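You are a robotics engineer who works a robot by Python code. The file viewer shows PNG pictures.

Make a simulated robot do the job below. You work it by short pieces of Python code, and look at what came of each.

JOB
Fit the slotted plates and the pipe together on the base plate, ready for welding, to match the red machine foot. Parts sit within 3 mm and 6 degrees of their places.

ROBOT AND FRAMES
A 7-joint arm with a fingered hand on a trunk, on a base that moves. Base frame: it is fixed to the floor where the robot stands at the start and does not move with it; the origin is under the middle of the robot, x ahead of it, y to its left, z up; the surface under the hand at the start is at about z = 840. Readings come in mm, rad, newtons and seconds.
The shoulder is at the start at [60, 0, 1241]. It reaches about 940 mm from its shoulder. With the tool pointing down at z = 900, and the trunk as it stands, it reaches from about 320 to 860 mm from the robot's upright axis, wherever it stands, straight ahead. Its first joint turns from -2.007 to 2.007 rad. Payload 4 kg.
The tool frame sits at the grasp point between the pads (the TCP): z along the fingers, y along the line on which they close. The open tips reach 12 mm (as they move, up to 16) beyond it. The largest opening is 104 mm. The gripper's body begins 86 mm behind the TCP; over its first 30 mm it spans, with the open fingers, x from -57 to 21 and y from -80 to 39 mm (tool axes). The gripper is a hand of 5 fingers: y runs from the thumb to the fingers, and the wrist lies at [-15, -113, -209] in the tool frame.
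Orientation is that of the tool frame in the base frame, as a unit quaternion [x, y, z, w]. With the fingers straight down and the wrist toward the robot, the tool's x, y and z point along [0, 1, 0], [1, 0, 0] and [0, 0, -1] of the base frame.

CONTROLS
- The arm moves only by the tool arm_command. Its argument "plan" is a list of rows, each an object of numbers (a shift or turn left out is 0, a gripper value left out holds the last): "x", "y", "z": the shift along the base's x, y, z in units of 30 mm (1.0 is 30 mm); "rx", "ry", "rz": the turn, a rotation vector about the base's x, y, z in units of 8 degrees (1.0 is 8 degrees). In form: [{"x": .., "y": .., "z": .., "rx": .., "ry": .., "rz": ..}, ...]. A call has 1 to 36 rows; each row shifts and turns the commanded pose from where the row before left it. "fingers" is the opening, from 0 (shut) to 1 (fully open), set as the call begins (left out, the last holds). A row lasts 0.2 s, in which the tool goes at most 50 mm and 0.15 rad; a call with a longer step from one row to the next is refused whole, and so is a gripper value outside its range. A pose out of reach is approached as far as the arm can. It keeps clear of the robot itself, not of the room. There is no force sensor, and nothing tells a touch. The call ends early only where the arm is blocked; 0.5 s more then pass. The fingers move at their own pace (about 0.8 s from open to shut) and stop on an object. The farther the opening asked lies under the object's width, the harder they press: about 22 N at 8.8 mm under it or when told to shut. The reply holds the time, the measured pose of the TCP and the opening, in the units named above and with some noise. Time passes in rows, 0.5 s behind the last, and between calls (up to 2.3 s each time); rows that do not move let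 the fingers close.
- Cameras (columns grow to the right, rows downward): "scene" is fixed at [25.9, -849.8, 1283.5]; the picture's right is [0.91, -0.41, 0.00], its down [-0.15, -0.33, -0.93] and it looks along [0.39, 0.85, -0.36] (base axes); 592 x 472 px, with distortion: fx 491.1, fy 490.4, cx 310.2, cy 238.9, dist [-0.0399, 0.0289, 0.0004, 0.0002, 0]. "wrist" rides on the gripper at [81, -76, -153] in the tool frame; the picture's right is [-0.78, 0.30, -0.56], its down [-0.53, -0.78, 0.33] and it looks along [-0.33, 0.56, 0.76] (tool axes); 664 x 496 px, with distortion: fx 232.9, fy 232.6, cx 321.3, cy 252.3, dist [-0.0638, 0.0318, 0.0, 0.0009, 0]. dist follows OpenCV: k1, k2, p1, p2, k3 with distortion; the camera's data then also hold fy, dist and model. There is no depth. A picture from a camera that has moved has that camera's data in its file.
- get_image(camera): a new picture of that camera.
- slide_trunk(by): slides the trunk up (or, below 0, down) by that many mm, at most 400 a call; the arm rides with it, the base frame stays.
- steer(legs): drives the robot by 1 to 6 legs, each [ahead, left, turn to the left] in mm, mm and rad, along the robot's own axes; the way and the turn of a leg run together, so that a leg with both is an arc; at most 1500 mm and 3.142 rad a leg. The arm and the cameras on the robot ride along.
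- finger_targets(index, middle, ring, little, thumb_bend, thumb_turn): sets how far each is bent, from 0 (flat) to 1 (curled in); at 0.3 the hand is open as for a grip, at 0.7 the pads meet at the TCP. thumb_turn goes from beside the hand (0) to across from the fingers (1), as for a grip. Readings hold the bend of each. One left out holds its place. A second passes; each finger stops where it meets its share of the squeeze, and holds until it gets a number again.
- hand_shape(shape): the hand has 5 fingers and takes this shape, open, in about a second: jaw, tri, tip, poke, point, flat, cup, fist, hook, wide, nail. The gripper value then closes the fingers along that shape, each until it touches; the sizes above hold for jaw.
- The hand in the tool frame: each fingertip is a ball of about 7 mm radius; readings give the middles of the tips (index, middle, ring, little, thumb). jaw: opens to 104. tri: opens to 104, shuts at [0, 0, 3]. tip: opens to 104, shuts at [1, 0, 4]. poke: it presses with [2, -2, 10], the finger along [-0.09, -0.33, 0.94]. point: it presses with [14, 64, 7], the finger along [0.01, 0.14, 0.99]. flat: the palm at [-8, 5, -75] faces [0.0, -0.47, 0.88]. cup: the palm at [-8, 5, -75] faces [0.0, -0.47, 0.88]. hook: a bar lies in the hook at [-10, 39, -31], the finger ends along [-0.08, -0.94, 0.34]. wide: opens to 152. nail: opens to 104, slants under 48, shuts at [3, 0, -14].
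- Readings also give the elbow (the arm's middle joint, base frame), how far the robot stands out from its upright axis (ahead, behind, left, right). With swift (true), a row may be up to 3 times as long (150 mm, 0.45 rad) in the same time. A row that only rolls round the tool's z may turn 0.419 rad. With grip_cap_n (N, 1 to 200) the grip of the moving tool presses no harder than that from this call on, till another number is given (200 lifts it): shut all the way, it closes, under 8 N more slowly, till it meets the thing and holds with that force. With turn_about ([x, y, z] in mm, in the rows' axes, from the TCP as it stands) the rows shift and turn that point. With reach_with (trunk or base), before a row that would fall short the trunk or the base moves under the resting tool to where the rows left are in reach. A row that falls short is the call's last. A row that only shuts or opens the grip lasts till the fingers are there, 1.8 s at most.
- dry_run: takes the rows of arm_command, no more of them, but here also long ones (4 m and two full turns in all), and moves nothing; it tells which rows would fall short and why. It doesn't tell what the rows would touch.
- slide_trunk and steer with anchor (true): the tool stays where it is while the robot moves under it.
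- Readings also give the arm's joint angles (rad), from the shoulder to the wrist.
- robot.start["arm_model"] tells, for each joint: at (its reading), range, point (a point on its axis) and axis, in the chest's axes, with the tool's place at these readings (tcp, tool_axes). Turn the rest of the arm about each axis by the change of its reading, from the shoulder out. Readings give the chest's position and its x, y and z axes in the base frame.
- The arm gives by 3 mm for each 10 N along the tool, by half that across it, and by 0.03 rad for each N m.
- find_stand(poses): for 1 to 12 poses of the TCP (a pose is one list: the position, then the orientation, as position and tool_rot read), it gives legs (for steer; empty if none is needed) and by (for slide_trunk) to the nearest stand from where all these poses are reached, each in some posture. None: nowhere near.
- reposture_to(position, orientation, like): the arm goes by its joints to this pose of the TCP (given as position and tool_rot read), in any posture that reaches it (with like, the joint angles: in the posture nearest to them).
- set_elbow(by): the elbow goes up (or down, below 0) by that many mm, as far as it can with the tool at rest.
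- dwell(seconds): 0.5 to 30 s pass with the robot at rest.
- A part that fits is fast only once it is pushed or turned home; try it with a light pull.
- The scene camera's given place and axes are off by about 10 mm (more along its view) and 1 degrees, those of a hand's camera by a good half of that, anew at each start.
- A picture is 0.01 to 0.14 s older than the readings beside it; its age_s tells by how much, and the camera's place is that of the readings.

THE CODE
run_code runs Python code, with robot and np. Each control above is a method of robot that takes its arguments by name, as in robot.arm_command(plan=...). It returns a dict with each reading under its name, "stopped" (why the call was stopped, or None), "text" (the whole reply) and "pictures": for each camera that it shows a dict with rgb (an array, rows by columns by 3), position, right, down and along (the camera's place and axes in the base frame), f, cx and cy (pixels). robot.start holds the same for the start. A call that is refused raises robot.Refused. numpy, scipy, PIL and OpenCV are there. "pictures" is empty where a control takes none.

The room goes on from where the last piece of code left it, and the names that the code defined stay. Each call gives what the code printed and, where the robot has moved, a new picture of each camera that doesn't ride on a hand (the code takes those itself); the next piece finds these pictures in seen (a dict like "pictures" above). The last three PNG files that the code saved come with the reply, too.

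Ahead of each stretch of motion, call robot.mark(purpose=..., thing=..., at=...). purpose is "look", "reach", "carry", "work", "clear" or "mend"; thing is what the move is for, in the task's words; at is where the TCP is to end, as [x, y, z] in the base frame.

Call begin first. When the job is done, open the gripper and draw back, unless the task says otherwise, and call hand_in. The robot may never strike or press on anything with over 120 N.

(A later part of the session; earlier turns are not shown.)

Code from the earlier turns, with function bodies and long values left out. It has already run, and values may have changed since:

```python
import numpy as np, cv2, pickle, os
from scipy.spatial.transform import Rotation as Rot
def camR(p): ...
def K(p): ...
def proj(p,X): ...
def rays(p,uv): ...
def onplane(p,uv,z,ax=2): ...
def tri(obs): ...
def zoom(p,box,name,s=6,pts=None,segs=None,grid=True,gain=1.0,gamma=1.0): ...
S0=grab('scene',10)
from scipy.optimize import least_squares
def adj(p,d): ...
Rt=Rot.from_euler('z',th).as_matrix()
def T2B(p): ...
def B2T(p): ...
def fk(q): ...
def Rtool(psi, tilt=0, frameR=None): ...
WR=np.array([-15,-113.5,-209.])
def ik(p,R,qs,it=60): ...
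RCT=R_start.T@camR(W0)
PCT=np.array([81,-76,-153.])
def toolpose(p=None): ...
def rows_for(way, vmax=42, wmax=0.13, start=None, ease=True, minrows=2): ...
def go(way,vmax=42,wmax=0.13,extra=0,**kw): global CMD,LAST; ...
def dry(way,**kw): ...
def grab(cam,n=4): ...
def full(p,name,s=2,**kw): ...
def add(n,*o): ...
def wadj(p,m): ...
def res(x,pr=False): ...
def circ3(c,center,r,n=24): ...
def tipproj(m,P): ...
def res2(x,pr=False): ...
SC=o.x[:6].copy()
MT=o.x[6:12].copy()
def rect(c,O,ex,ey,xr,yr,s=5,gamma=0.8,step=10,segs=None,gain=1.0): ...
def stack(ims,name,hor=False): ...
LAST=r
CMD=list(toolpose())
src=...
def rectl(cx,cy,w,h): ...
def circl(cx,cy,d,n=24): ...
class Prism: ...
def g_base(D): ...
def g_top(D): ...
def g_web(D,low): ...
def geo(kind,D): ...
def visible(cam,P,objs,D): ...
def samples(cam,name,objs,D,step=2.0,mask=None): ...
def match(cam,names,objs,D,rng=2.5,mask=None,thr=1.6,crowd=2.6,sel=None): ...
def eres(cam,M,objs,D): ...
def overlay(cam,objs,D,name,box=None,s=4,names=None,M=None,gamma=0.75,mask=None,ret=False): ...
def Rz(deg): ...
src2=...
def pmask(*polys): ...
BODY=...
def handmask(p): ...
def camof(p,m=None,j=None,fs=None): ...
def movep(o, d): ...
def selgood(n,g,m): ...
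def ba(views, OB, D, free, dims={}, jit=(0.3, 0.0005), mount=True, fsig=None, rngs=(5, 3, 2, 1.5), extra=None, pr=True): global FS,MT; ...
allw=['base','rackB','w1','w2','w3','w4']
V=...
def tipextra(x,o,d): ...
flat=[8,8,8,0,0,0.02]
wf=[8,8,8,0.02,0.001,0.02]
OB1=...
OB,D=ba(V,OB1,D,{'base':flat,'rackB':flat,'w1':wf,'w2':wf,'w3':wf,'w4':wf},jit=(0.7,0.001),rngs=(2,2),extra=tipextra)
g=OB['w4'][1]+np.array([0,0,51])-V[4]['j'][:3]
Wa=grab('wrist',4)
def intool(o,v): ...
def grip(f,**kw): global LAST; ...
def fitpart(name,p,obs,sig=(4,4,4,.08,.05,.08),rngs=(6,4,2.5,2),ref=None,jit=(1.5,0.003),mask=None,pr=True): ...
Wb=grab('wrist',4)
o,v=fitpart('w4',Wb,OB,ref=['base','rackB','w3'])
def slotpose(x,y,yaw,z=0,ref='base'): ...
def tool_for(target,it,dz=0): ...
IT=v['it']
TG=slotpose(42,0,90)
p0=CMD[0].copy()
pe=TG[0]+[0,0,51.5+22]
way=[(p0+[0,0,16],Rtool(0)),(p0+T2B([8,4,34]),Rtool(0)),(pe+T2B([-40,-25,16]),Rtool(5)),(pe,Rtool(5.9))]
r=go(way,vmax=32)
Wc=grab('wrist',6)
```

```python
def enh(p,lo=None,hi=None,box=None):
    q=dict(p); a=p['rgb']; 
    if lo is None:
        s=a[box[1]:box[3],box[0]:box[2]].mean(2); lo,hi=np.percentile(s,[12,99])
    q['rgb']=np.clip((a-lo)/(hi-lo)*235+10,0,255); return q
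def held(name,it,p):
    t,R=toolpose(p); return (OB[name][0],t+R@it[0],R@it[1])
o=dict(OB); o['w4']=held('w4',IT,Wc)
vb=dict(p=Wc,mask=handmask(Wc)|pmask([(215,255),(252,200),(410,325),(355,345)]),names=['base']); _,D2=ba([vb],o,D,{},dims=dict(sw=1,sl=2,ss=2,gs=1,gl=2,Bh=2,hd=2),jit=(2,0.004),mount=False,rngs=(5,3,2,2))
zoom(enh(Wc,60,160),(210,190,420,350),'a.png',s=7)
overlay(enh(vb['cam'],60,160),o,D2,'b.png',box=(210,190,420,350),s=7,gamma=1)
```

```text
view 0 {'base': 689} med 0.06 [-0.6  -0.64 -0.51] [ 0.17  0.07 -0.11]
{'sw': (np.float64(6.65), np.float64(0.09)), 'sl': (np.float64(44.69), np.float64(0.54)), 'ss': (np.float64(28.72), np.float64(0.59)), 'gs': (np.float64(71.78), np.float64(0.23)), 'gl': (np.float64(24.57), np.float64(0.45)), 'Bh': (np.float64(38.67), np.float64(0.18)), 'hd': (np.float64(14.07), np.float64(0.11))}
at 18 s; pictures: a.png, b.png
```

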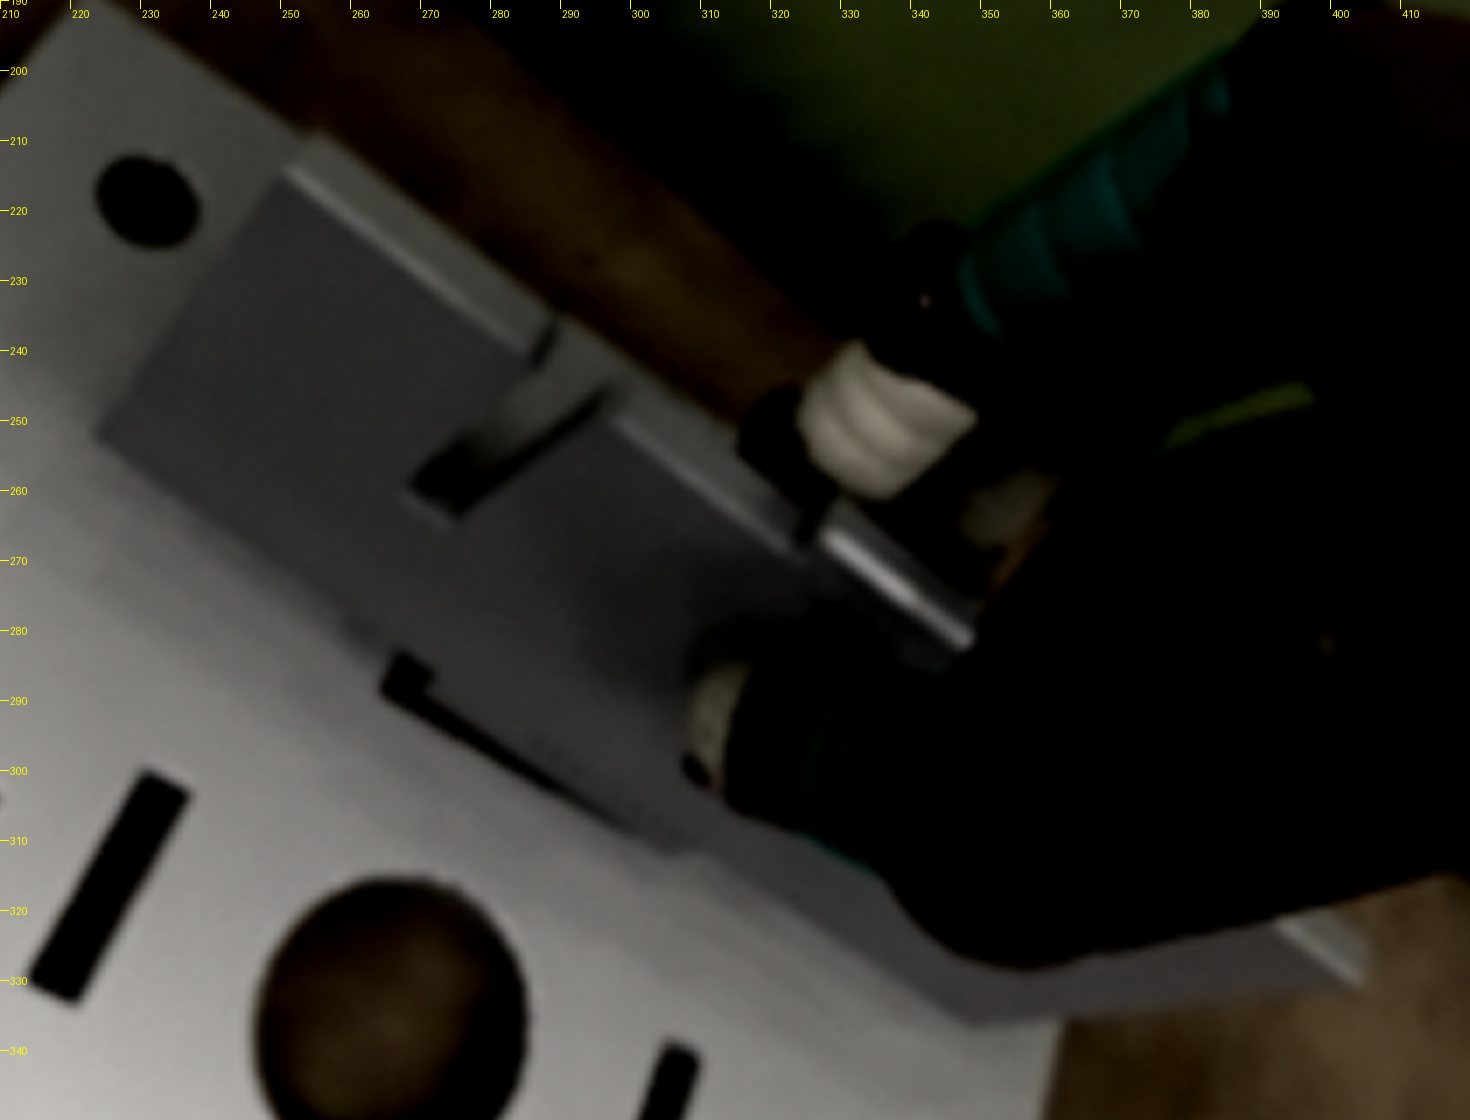

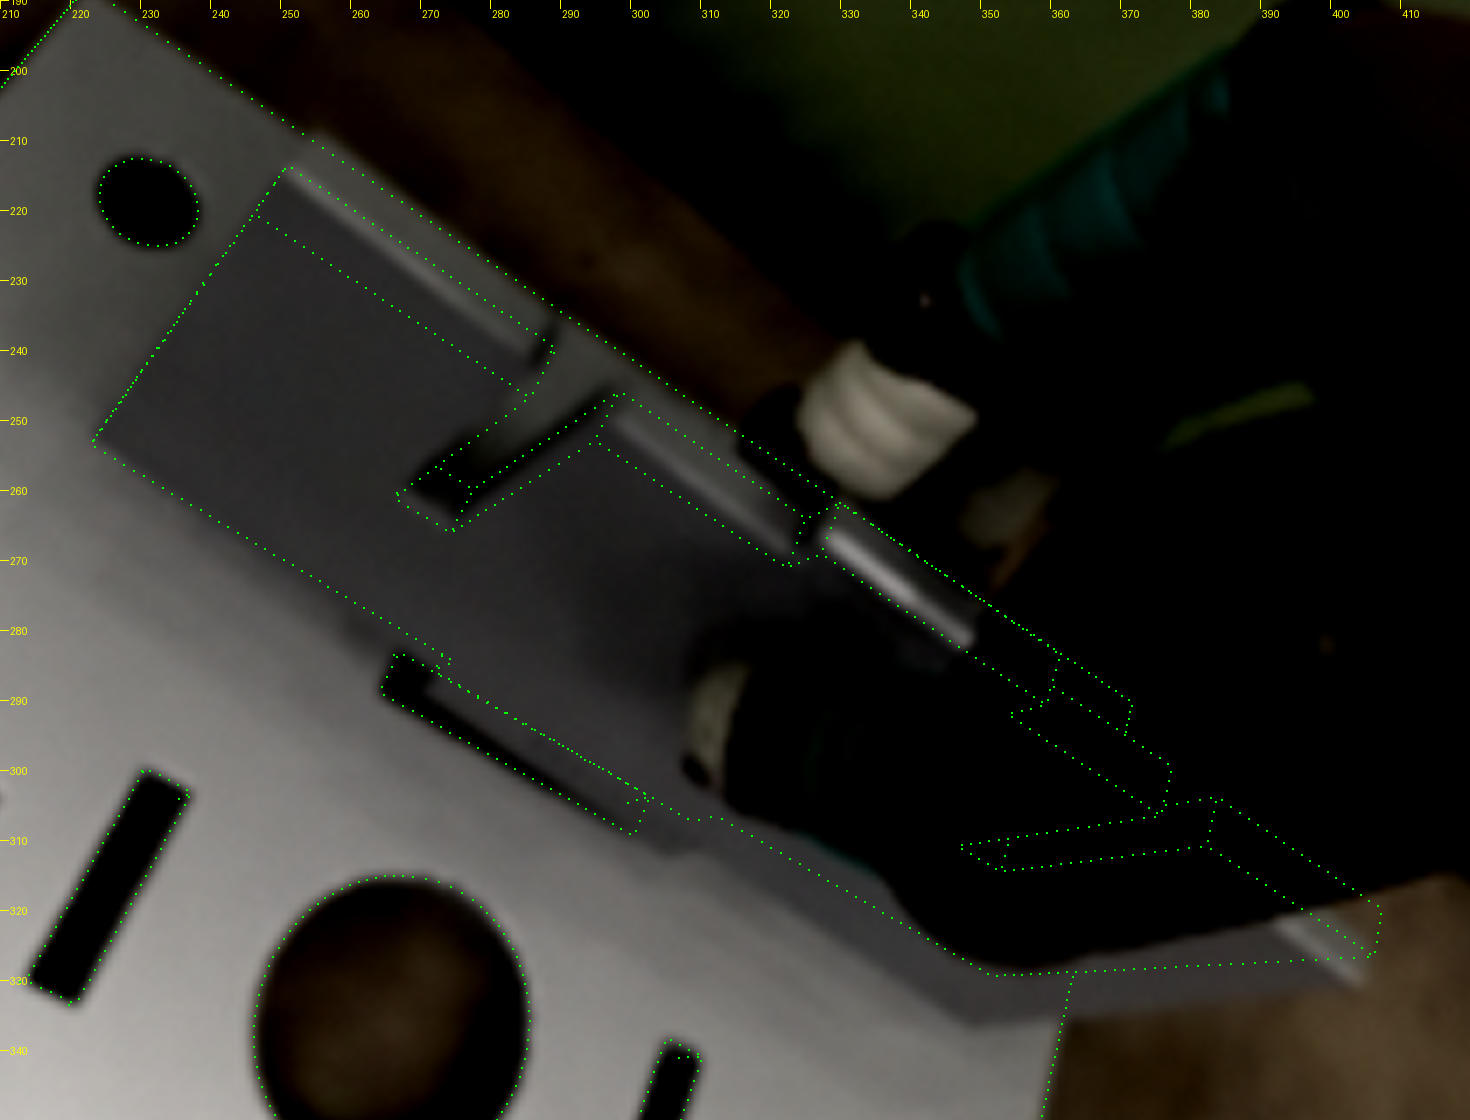

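```python
D.update(sw=6.8,sl=44.8,ss=28.8,gs=71.8,gl=24.8,Bh=38.8,hd=14,ww=7.0)
M_SHUT=pmask(BODY,[(388,190),(336,218),(332,235),(312,246),(313,260),(328,266),(348,278),(344,284),(320,279),(305,284),(303,302),(318,313),(333,320),(343,330),(358,333),(425,318)])
def ptinit(cam,ob,pts,sig=(5,5,5,.1,.1,.1),s=0.7):
    L=np.array([a for a,b in pts],float); U=np.array([b for a,b in pts],float)
    def f(x):
        k,p,R=movep(ob,x); return np.r_[(proj(cam,L@R.T+p)-U).ravel()/s,x/np.array(sig)]
    q=least_squares(f,np.zeros(6)); print('ptinit',q.x*[1,1,1,57.3,57.3,57.3],'res',(q.fun[:-6]*s).round(1)); return movep(ob,q.x)
def rel(ob,tg,pts=((22,0,-7),(-22,0,-7))):
    P,R=tg; k,p,Rp=ob
    print('part vs place: shift',(p-P)@R,'turn',np.degrees(Rot.from_matrix(R.T@Rp).as_rotvec()),'| points',[((p+Rp@np.array(q)-P)@R-np.array(q)).round(2).tolist() for q in pts])
o['w4']=ptinit(vb['cam'],o['w4'],[((75,3,70),(250,214.5)),((75,3,0),(223,252.5)),((-75,3,0),(348,336.5)),((-75,3,70),(404,331))])
vc=dict(p=Wc,mask=M_SHUT,names=['base','w4'],j=vb['j'])
o,D2=ba([vc],o,D,{'w4':[2,2,2,.03,.03,.03]},dims=dict(bd=2,btl=2),jit=(2,0.004),mount=False,rngs=(2.5,2,1.5))
rel(o['w4'],TG); IT=intool(o['w4'],vc)[:2]; print(IT,'tips in part',(Wc['tips'][[0,1,4]]-IT[0])@IT[1])
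overlay(enh(vc['cam'],60,160),o,D2,'b.png',box=(210,190,420,350),s=7,gamma=1,M=vc['M'])
```

```text
ptinit [ 0.56  3.48 -1.34  3.57 -0.25 -3.62] res [ 0.1  0.1 -0.1 -0.2  0.3  0.1 -0.1 -0.1]
 view 0 {'base': 718, 'w4': 213} med 0.07 [-0.65 -0.55 -0.56] [ 0.15  0.07 -0.11]
  w4 [812.65 493.75 866.71] zyx [91.9  -0.17  1.47] sd [0.23 0.24 0.5  0.2  0.2  0.12]
{'bd': (np.float64(8.69), np.float64(1.11)), 'btl': (np.float64(44.36), np.float64(1.66))}
part vs place: shift [-0.86  3.39 20.25] turn [ 1.47 -0.22 -4.  ] | points [[-0.88, 2.04, 20.32], [-0.77, 5.11, 20.18]]
(array([ 1.03, -1.95, 51.59]), array([[ 1.  ,  0.07, -0.01],
       [ 0.07, -1.  ,  0.03],
       [-0.  , -0.03, -1.  ]])) tips in part [[ 8.92 -6.95 47.06]
 [-8.44 -6.62 47.61]
 [-0.31  7.88 47.91]]
at 18 s; pictures: b.png
```

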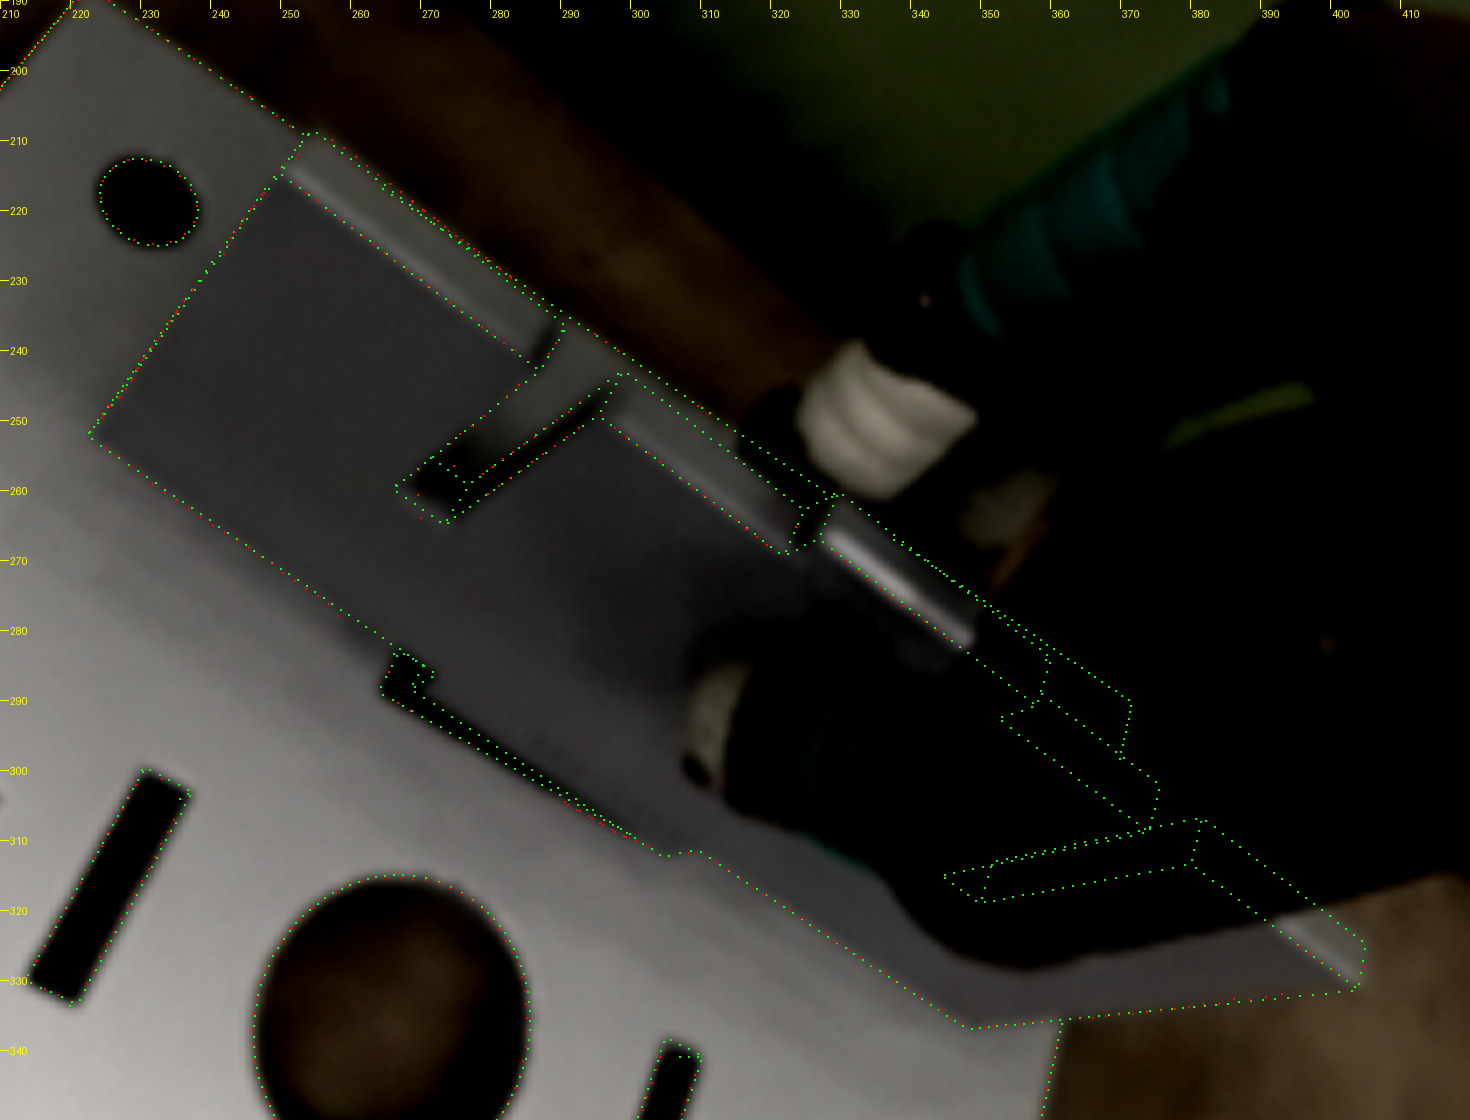

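```python
D['bd']=7.8
def corr(ob,tg,dz=0,off=(0,0,0),rot=(1,1,1)):
    # commanded pose that takes the part from where it is seen to its place (+dz)
    P,R=tg; k,p,Rp=ob
    rv=Rot.from_matrix(R@Rp.T).as_rotvec()@R*np.array(rot); dR=Rot.from_rotvec(R@rv).as_matrix()
    return (P+[0,0,dz]+R@np.array(off,float)+dR@(CMD[0]-p),dR@CMD[1])
def measure(name,it,tg,refs=('base',),mask=None,sig=(2,2,2,.03,.03,.03),rngs=(4,2.5,2,1.5),box=(200,180,420,350),lo=50,hi=170,pts=((22,0,-7),(-22,0,-7)),png='a.png',p=None,init=None,s=6):
    global IT,Wl,vl,ol
    Wl=p or grab('wrist',6); mask=M_SHUT if mask is None else mask
    o=dict(OB); o[name]=held(name,it,Wl)
    vl=dict(p=Wl,mask=mask,names=list(refs)); ba([vl],o,D,{},jit=(2,0.004),mount=False,rngs=(4,2.5),pr=False)
    _,_,t,Rl=intool(o[name],vl); o[name]=(o[name][0],t+Rl@it[0],Rl@it[1])
    if init: o[name]=ptinit(vl['cam'],o[name],init)
    vl['names']=list(refs)+[name]
    ol,_=ba([vl],o,D,{name:list(sig)},jit=(2,0.004),mount=False,rngs=rngs)
    rel(ol[name],tg,pts); IT=intool(ol[name],vl)[:2]
    print('in tool',IT[0],'moved in grip',IT[0]-it[0],np.degrees(Rot.from_matrix(IT[1]@it[1].T).as_rotvec()),'tips in part',((Wl['tips'][[0,1,4]]-IT[0])@IT[1]).round(1).tolist())
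    overlay(enh(vl['cam'],lo,hi),ol,D,png,box=box,s=s,gamma=0.9,M=vl['M'])
    return ol[name]
r=go([corr(o['w4'],TG,10)],vmax=5,wmax=0.03)
ob=measure('w4',IT,TG)
```

```text
rows 4 stopped None | err [-0.05 -2.12 -0.39] [-0.15  0.1  -0.11] | at [817.71 494.28 909.38] grip 0.0 q [-0.175, 1.271, 0.295, 1.051, 1.834, -0.501, -1.719]
 view 0 {'base': 706, 'w4': 193} med 0.08 [-1.05  0.14 -0.28] [ 0.18 -0.05 -0.01]
  w4 [815.73 495.59 857.3 ] zyx [95.77 -0.17  0.34] sd [0.3  0.29 0.63 0.22 0.23 0.15]
part vs place: shift [ 0.66  0.14 10.84] turn [ 0.34 -0.17 -0.13] | points [[0.68, 0.13, 10.9], [0.68, 0.23, 10.77]]
in tool [ 1.12 -2.17 51.66] moved in grip [ 0.09 -0.23  0.06] [0.27 0.12 0.09] tips in part [[8.9, -6.9, 47.1], [-8.4, -6.6, 47.7], [-0.3, 7.9, 47.9]]
at 19 s; pictures: scene, a.png
```

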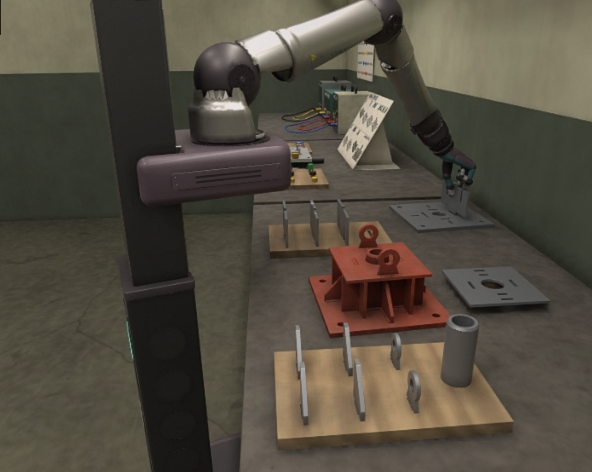

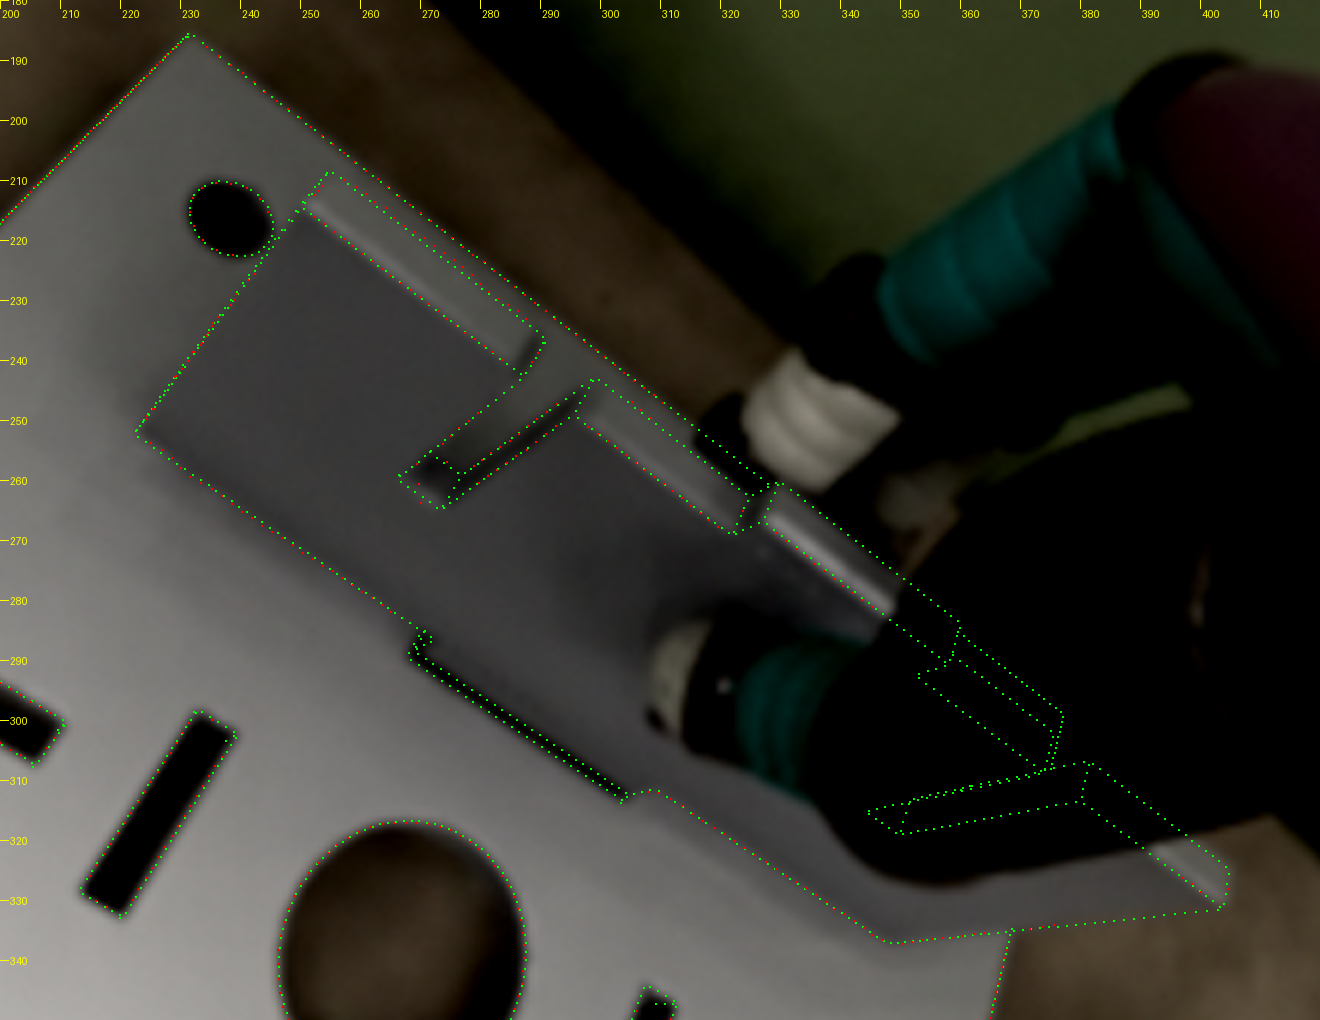

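```python
robot.mark(purpose='work',thing='slotted plate (first lower web) into its slot',at=corr(ob,TG,0)[0].round().tolist())
r=go([corr(ob,TG,9.5),corr(ob,TG,-0.5)],vmax=3,wmax=0.03)
ob=measure('w4',IT,TG)
```

```text
rows 6 stopped None | err [1.   0.82 0.09] [-0.08  0.04 -0.25] | at [818.64 496.71 898.53] grip 0.0 q [-0.187, 1.292, 0.278, 1.037, 1.813, -0.492, -1.688]
 view 0 {'base': 731, 'w4': 208} med 0.07 [-1.82 -1.33  0.07] [ 0.03 -0.13 -0.04]
  w4 [816.51 495.76 846.8 ] zyx [95.75  0.12  0.15] sd [0.23 0.24 0.53 0.17 0.2  0.12]
part vs place: shift [ 0.74 -0.65  0.34] turn [ 0.15  0.12 -0.16] | points [[0.73, -0.69, 0.3], [0.73, -0.57, 0.39]]
in tool [ 0.93 -2.21 51.93] moved in grip [-0.18 -0.04  0.27] [ 0.28 -0.01 -0.01] tips in part [[9.1, -6.7, 47.5], [-8.3, -6.4, 48.0], [-0.1, 8.1, 48.2]]
at 21 s; pictures: scene, a.png
```

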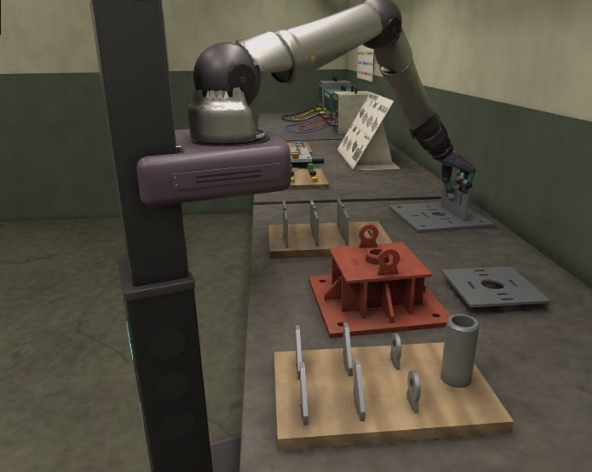

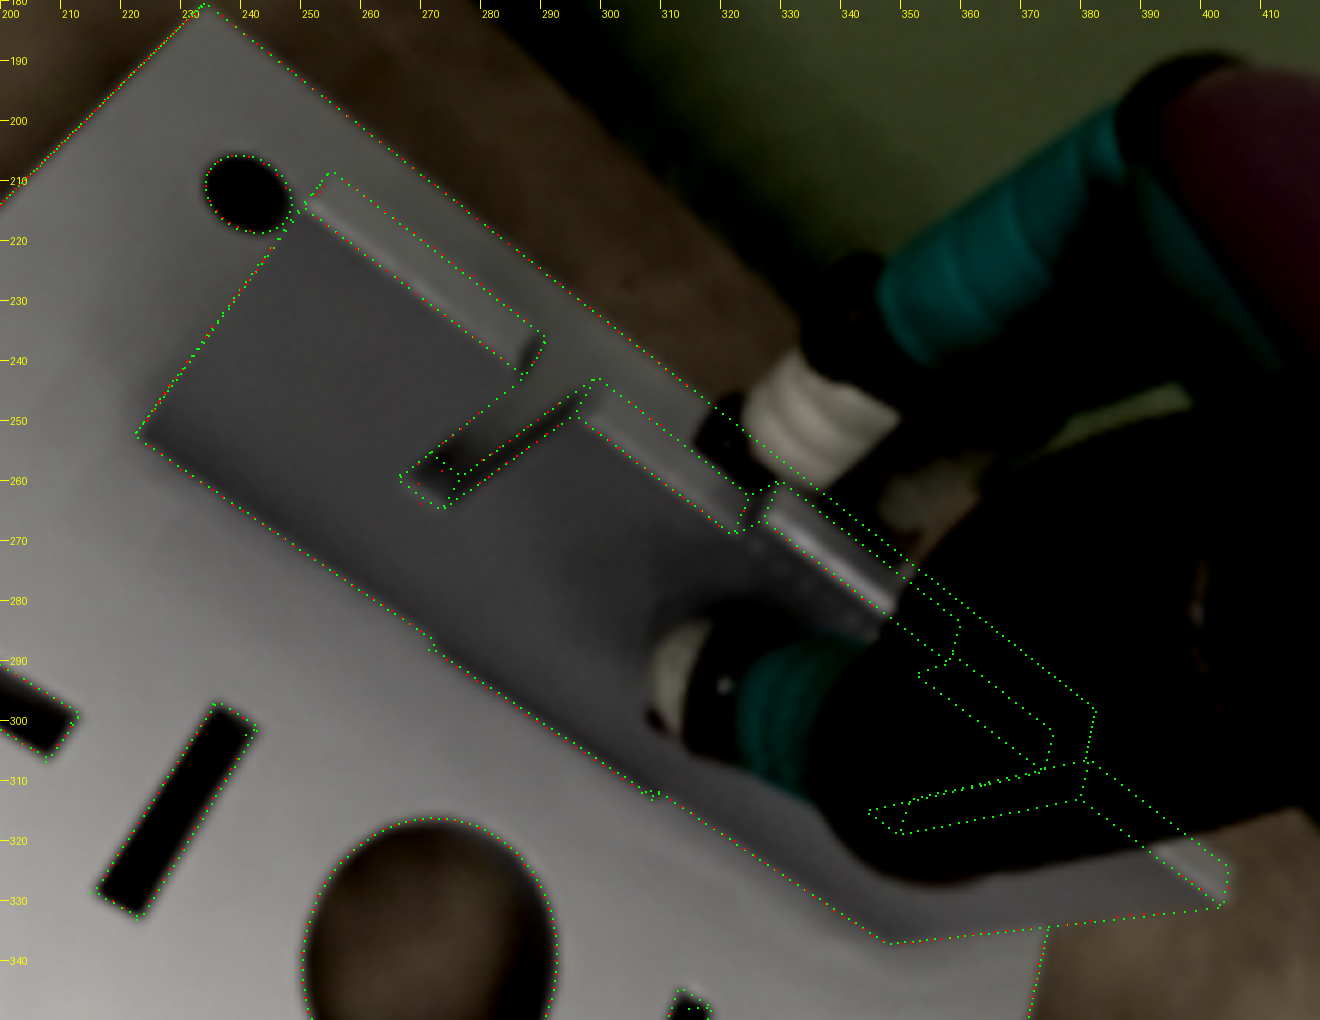

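```python
def release(up=48,f=0.3,thing='',R=None,shift=(0,0,0),vmax=25):
    global CMD,LAST
    e=CMD[0]+[0,0,up]+np.array(shift,float); robot.mark(purpose='clear',thing=thing,at=e.round().tolist())
    rows,end=rows_for([(CMD[0]+[0,0,up*0.7],CMD[1]),(e,CMD[1] if R is None else R)],vmax)
    r=robot.arm_command(plan=[{'x':0}]+rows,fingers=f); LAST=r; CMD=list(end); print('released',r['stopped'],r['grip_width'],B2T(toolpose()[0]-end[0])); return r
def check(names,tgs,refs=('base',),png='a.png',box=None,lo=40,hi=180,mask=None,p=None,s=4,sig=(1.5,1.5,1,.05,.01,.02),rngs=(4,2.5,2)):
    global Wk,vk
    Wk=p or grab('wrist',6); vk=dict(p=Wk,mask=handmask(Wk) if mask is None else mask,names=list(refs)); ba([vk],OB,D,{},jit=(2,0.004),mount=False,rngs=(4,2.5),pr=False)
    vk['names']=list(refs)+list(names); o,_=ba([vk],OB,D,{n:list(sig) for n in names},jit=(2,0.004),mount=False,rngs=rngs)
    for n,t in zip(names,tgs): print(n,end=' '); rel(o[n],t,((0,0,70),))
    overlay(enh(vk['cam'],lo,hi),o,D,png,box=box,s=s,gamma=0.9,names=list(refs)+list(names),mask=vk['mask']); return o
PL={'w4':TG}; OB['w4']=('low',*TG); KEEP=[vl]
release(52,0.32,'slotted plate (first lower web)')
o=check(['w4'],[TG],box=(60,170,420,496),s=3)
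```

```text
released None 33.6 [-1.16 -0.08  0.43]
 view 0 {'base': 744, 'w4': 132} med 0.07 [-1.02 -1.59 -0.82] [ 0.2  -0.05  0.01]
  w4 [816.25 495.74 846.48] zyx [95.6  -0.29 -0.43] sd [0.29 0.3  0.81 0.19 0.29 0.17]
w4 part vs place: shift [ 0.75 -0.39  0.02] turn [-0.43 -0.29 -0.3 ] | points [[0.4, 0.14, 0.01]]
at 23 s; pictures: scene, a.png
```

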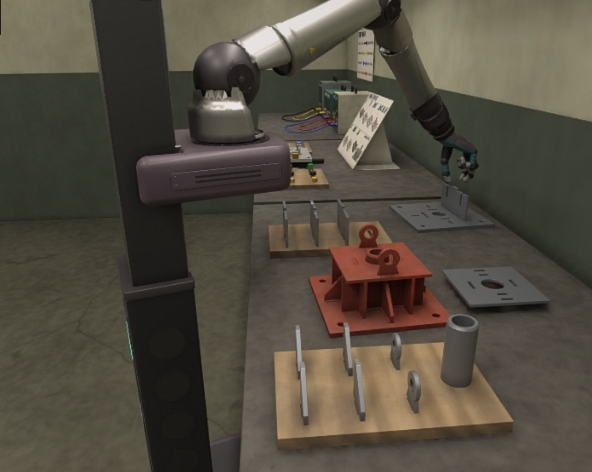

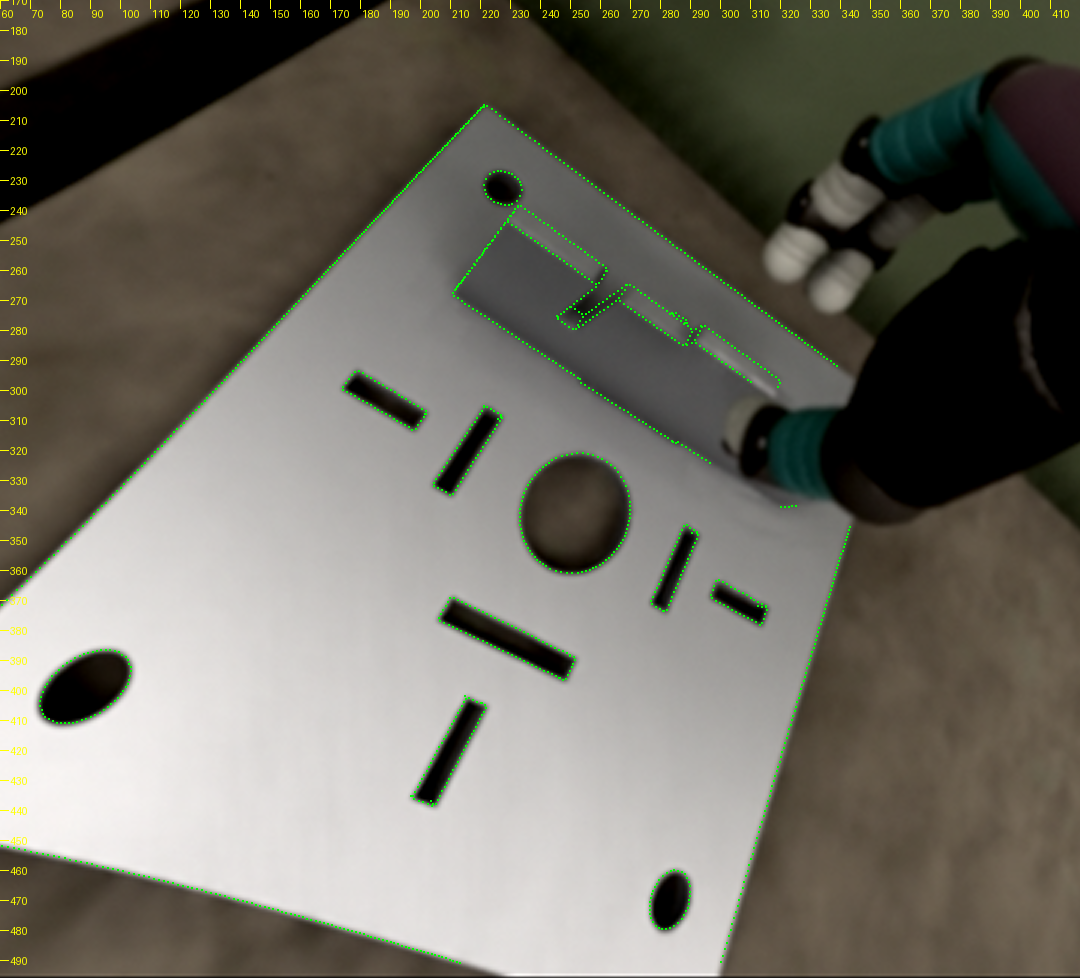

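```python
KEEP.append(vk)
g=OB['w2'][1]+T2B([1.5,0.6,51.5])
way=[(T2B([740,460,972]),Rtool(7)),(g+T2B([40,10,66]),Rtool(0)),(g+[0,0,42],Rtool(0)),(g,Rtool(0))]
dry(way)
robot.mark(purpose='reach',thing='slotted plate (second lower web)',at=g.round().tolist())
r=go(way)
def pregrasp(name,refs,png='a.png',box=(180,180,400,380),s=4,sig=(1.5,1.5,1,.02,.005,.01)):
    global Wg,vg
    Wg=grab('wrist',4); vg=dict(p=Wg,mask=handmask(Wg),names=list(refs)); ba([vg],OB,D,{},jit=(2,0.004),mount=False,rngs=(5,3),pr=False)
    vg['names']=list(refs)+[name]; o,_=ba([vg],OB,D,{name:list(sig)},jit=(2,0.004),mount=False,rngs=(3,2))
    it=intool(o[name],vg)[:2]; print('in tool',it[0],it[1].round(3).tolist()); overlay(vg['cam'],o,D,png,box=box,s=s); return it
IT=pregrasp('w2',['base','rackB','w1','w3'])
```

```text
14 would fall short: row 13, 14 (row 13: the arm would meet the robot's body; short by 30.0 mm and 0.0 rad; the last pose is in reach with the trunk moved by -100.0 mm; with reach_with the robot looks for a place from which the rows are in reach)
fingertips at the last pose, as now bent (base frame): [[518.0, 185.0, 904.0], [513.0, 170.0, 903.0], [478.0, 164.0, 962.0], [473.0, 154.0, 968.0], [470.0, 194.0, 905.0]]
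rows 14 stopped None | err [ 3.07  2.13 50.01] [ 0.23 -0.19  0.05] | at [408.6  336.73 956.72] grip 33.6 q [-0.642, 0.7, 0.316, 2.44, 1.3, -0.833, -0.12]
 view 0 {'base': 214, 'rackB': 306, 'w1': 173, 'w3': 140, 'w2': 116} med 0.11 [-0.04 -0.09  0.28] [-0.09 -0.13 -0.04]
  w2 [404.11 333.93 854.96] zyx [89.89  0.07  0.03] sd [0.21 0.91 0.84 0.74 0.21 0.22]
in tool [ -2.68  -5.29 102.31] [[1.0, 0.002, 0.004], [0.002, -1.0, 0.006], [0.004, -0.006, -1.0]]
at 26 s; pictures: scene, a.png
```

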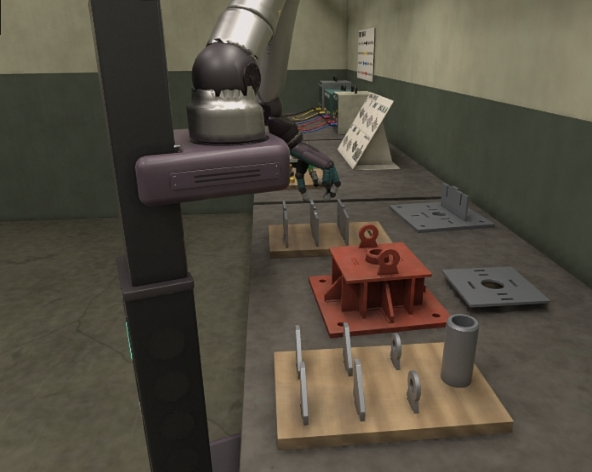

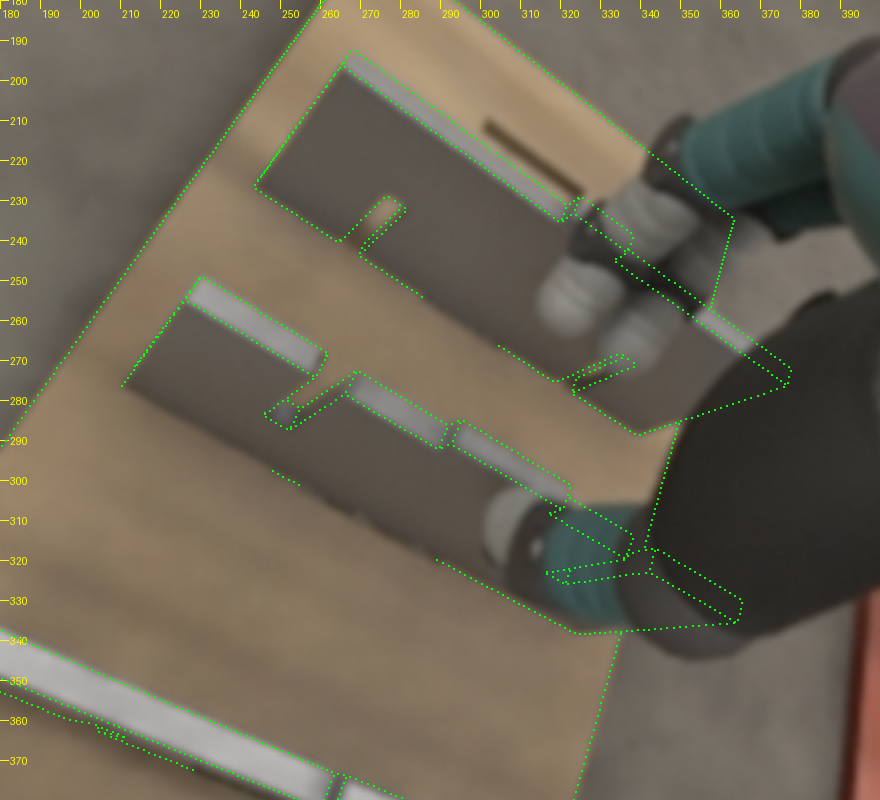

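```python
print(LAST['text'])
t,R=intool(OB['w2'],vg)[2:]; CMD=[t,Rtool(0)]; print(B2T(t))
def dry(way,pr=True,**kw):
    rows,_=rows_for(way,**kw); tx=robot.dry_run(plan=rows[:36])['text'].split('\n')[0]
    if pr: print(len(rows),tx)
    return 'every row is in reach' in tx
print(Rt.T@Rtool(0,15)@WR,Rt.T@Rtool(0,-15)@WR)
for tl in (-8,-12,-16,-20,-25,12):
    print(tl,end=' '); dry([(g+[0,0,35],Rtool(0,tl)),(g,Rtool(0,tl))],vmax=20)
g1=OB['w1'][1]+T2B([1.5,0.6,50.5])
for tl in (-12,-16,-20,-25,-30):
    print('w1',tl,end=' '); dry([(g1+[0,0,55],Rtool(0,tl)),(g1,Rtool(0,tl))],vmax=20)
S=adj(S0,SC); print(onplane(S,[(176,207),(176,160),(5,228)],-100,ax=1))
```

```text
t: 25.7
position: [497.4, 185.9, 957.8]
tool_rot: [0.814, 0.581, 0.003, 0.0]
grip_width: 33.6
shape: tri
bend: [0.57, 0.57, 0.95, 0.96, 0.57, 1.0]
fingertips: [[7.2, 23.9, 3.7], [-7.5, 23.6, 4.3], [-24.9, -7.2, -55.0], [-35.9, -9.3, -60.7], [1.2, -24.3, 3.1]]
joint angles: [-0.642, 0.7, 0.316, 2.44, 1.3, -0.833, -0.12]
elbow: [429.5, 153.3, 1507.9]
out of reach, approached as far as the arm can: row 12 (row 12: the arm would meet the robot's body; short by 4.0 mm and 0.0 rad)
joints allow a turn about the tool's z of: [5.061, 0.0]
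trunk travel left (down, up): [-821.0, 169.0]
robot x, y, heading: [191.9, 20.0, 0.002]
stands out: [363.0, 276.0, 276.0, 276.0]
chest position: [191.3, 20.8, 1242.3]
chest axes: [[1.0, -0.0012, -0.0009], [0.0012, 1.0, -0.0014], [0.0009, 0.0014, 1.0]]
[408.83 336.35 957.31]
[-113.5   -68.58  198.  ] [-113.5    39.6   205.76]
-8 5 every row is in reach
-12 5 every row is in reach
-16 6 every row is in reach
-20 6 every row is in reach
-25 7 every row is in reach
12 5 would fall short: row 2, 3, 4, 5 (row 2: the arm would meet the robot's body; short by 8.0 mm and 0.105 rad; the last pose is in reach with the trunk moved by -100.0 mm; with reach_with the robot looks for a place from which the rows are in reach)
w1 -12 9 would fall short: row 2, 3, 4, 5, 6, 7, 8, 9 (row 2: the arm would meet the robot's body; short by 13.0 mm and 0.035 rad; another posture of the arm reaches the last pose; with reach_with the robot looks for a place from which the rows are in reach)
w1 -16 9 would fall short: row 2, 3, 4 (row 2: the arm would meet the robot's body; short by 13.0 mm and 0.035 rad; another posture of the arm reaches the last pose; with reach_with the robot looks for a place from which the rows are in reach)
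w1 -20 9 would fall short: row 2, 3, 4 (row 2: the arm would meet the robot's body; short by 14.0 mm and 0.052 rad; another posture of the arm reaches the last pose; with reach_with the robot looks for a place from which the rows are in reach)
w1 -25 9 every row is in reach
w1 -30 9 every row is in reach
[[ 130.35 -100.   1060.17]
 [ 137.42 -100.   1132.18]
 [ -99.49 -100.   1061.42]]
at 26 s; pictures: scene
```

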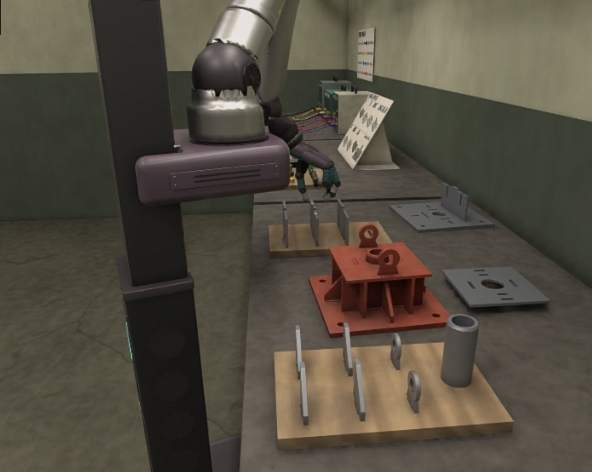

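```python
g=OB['w2'][1]+T2B([1.2,0.5,51])
way=[(g+[0,0,33],Rtool(0,-8)),(g,Rtool(0,-10))]
if dry(way,vmax=20):
    r=go(way,vmax=20)
    IT=pregrasp('w2',['base','rackB','w1','w3'])
```

```text
5 every row is in reach
rows 5 stopped None | err [ 3.94 -1.47 -1.4 ] [ 0.03  0.01 -0.04] | at [409.16 333.02 904.82] grip 33.6 q [-0.705, 0.911, 0.279, 2.286, 1.428, -0.885, -0.272]
 view 0 {'base': 194, 'rackB': 253, 'w1': 286, 'w3': 104, 'w2': 138} med 0.16 [-0.73 -0.48  0.69] [ 0.08 -0.07  0.1 ]
  w2 [404.21 333.67 854.68] zyx [89.61  0.06 -0.05] sd [0.31 0.68 0.56 0.58 0.22 0.24]
in tool [ 9.52 -4.6  49.88] [[0.985, 0.008, -0.171], [0.008, -1.0, 0.0], [-0.171, -0.001, -0.985]]
at 27 s; pictures: scene, a.png
```

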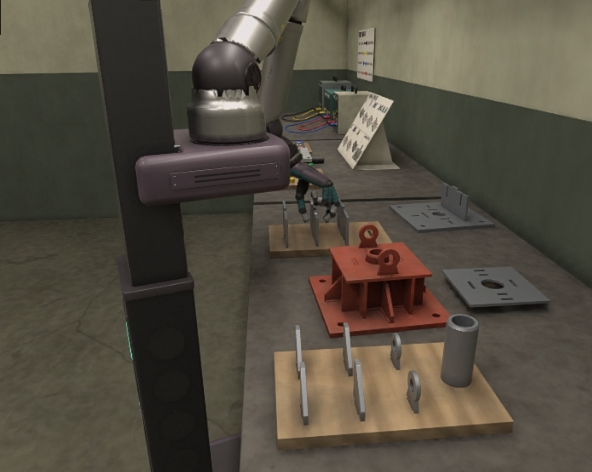

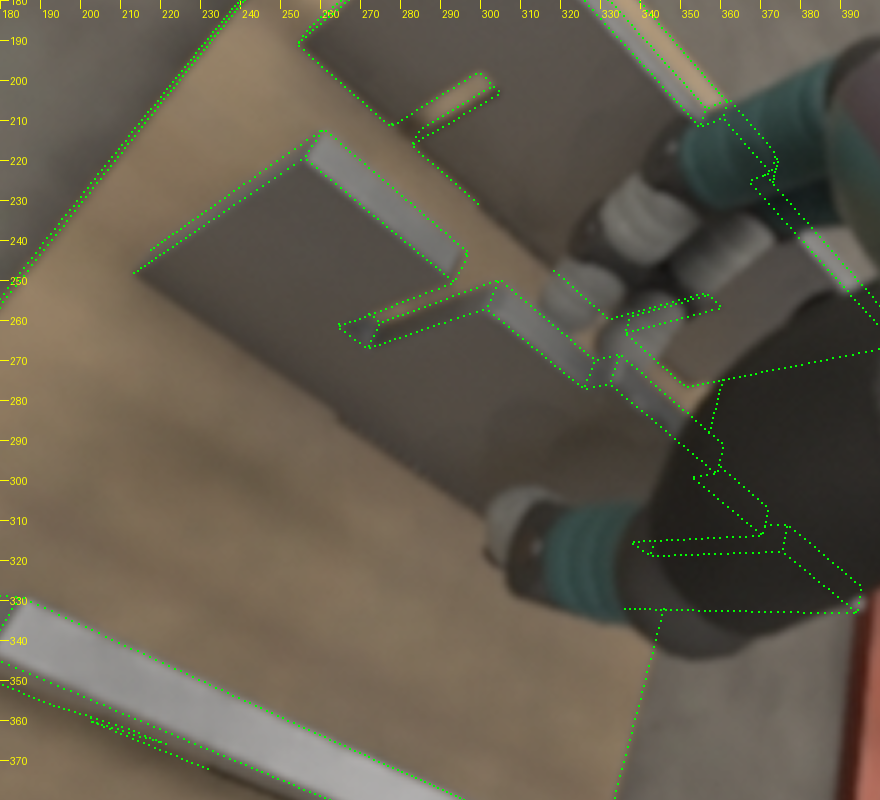

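```python
src=src.replace("s.z1-0.2]-o)/d","s.z1-(1.2 if s.M[2,2]==1 else 0.2)]-o)/d"); exec(src); exec(src2)
t,R=intool(OB['w2'],vg)[2:]; CMD=[t,CMD[1]]
r=go([(t+T2B([-3.5,0.3,0]),CMD[1])],vmax=5)
r=grip(0)
IT=(IT[0]+[0,3.5,0],IT[1]); TG=slotpose(-42,0,90)
def predict(it,yaw=0): return (it[0],Rot.from_euler('z',yaw,degrees=True).as_matrix()@it[1])
p0=CMD[0].copy(); pe=TG[0]+[0,0,50.5+18]
robot.mark(purpose='carry',thing='slotted plate (second lower web)',at=(TG[0]+[0,0,50.5]).round().tolist())
# up out of the rack, high over the web that still stands there, then down to the slot
way=[(p0+[0,0,18],Rtool(0,-10)),(p0+T2B([6,6,70]),Rtool(0,-10)),(p0+T2B([60,45,100]),Rtool(1,-10)),(p0+T2B([160,100,92]),Rtool(4,-10)),(pe+T2B([-35,-10,22]),Rtool(7.9,-10)),(pe,Rtool(7.9,-10))]
if dry(way,vmax=32):
    r=go(way,vmax=32); print(r['fingertips'])
    Wc=grab('wrist',6); zoom(enh(Wc,50,170),(190,170,420,370),'a.png',s=6,gamma=0.9)
```

```text
rows 2 stopped None | err [0.65 1.14 1.12] [ 0.07 -0.09  0.04] | at [405.92 334.3  906.58] grip 33.6 q [-0.712, 0.908, 0.284, 2.288, 1.438, -0.89, -0.271]
grip 2.1 [[9.1, 6.6, 3.4], [-8.5, 5.5, 3.9], [-25.0, -6.8, -56.2], [-35.2, -7.9, -61.8], [0.2, -9.9, 2.7]] [0.7, 0.7, 0.96, 0.97, 0.68, 1.0] stopped None at [405.87 334.26 906.29] t 29.8
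16 every row is in reach
rows 16 stopped None | err [0.61 0.5  0.34] [ 0.14 -0.08  0.08] | at [733.   486.81 915.29] grip 0.5 q [-0.311, 1.152, 0.246, 1.285, 1.761, -0.679, -1.522]
[[9.7, 5.9, 3.2], [-8.1, 4.6, 3.7], [-25.1, -4.4, -66.7], [-36.7, -6.0, -71.2], [0.6, -8.6, 2.3]]
at 34 s; pictures: scene, a.png
```

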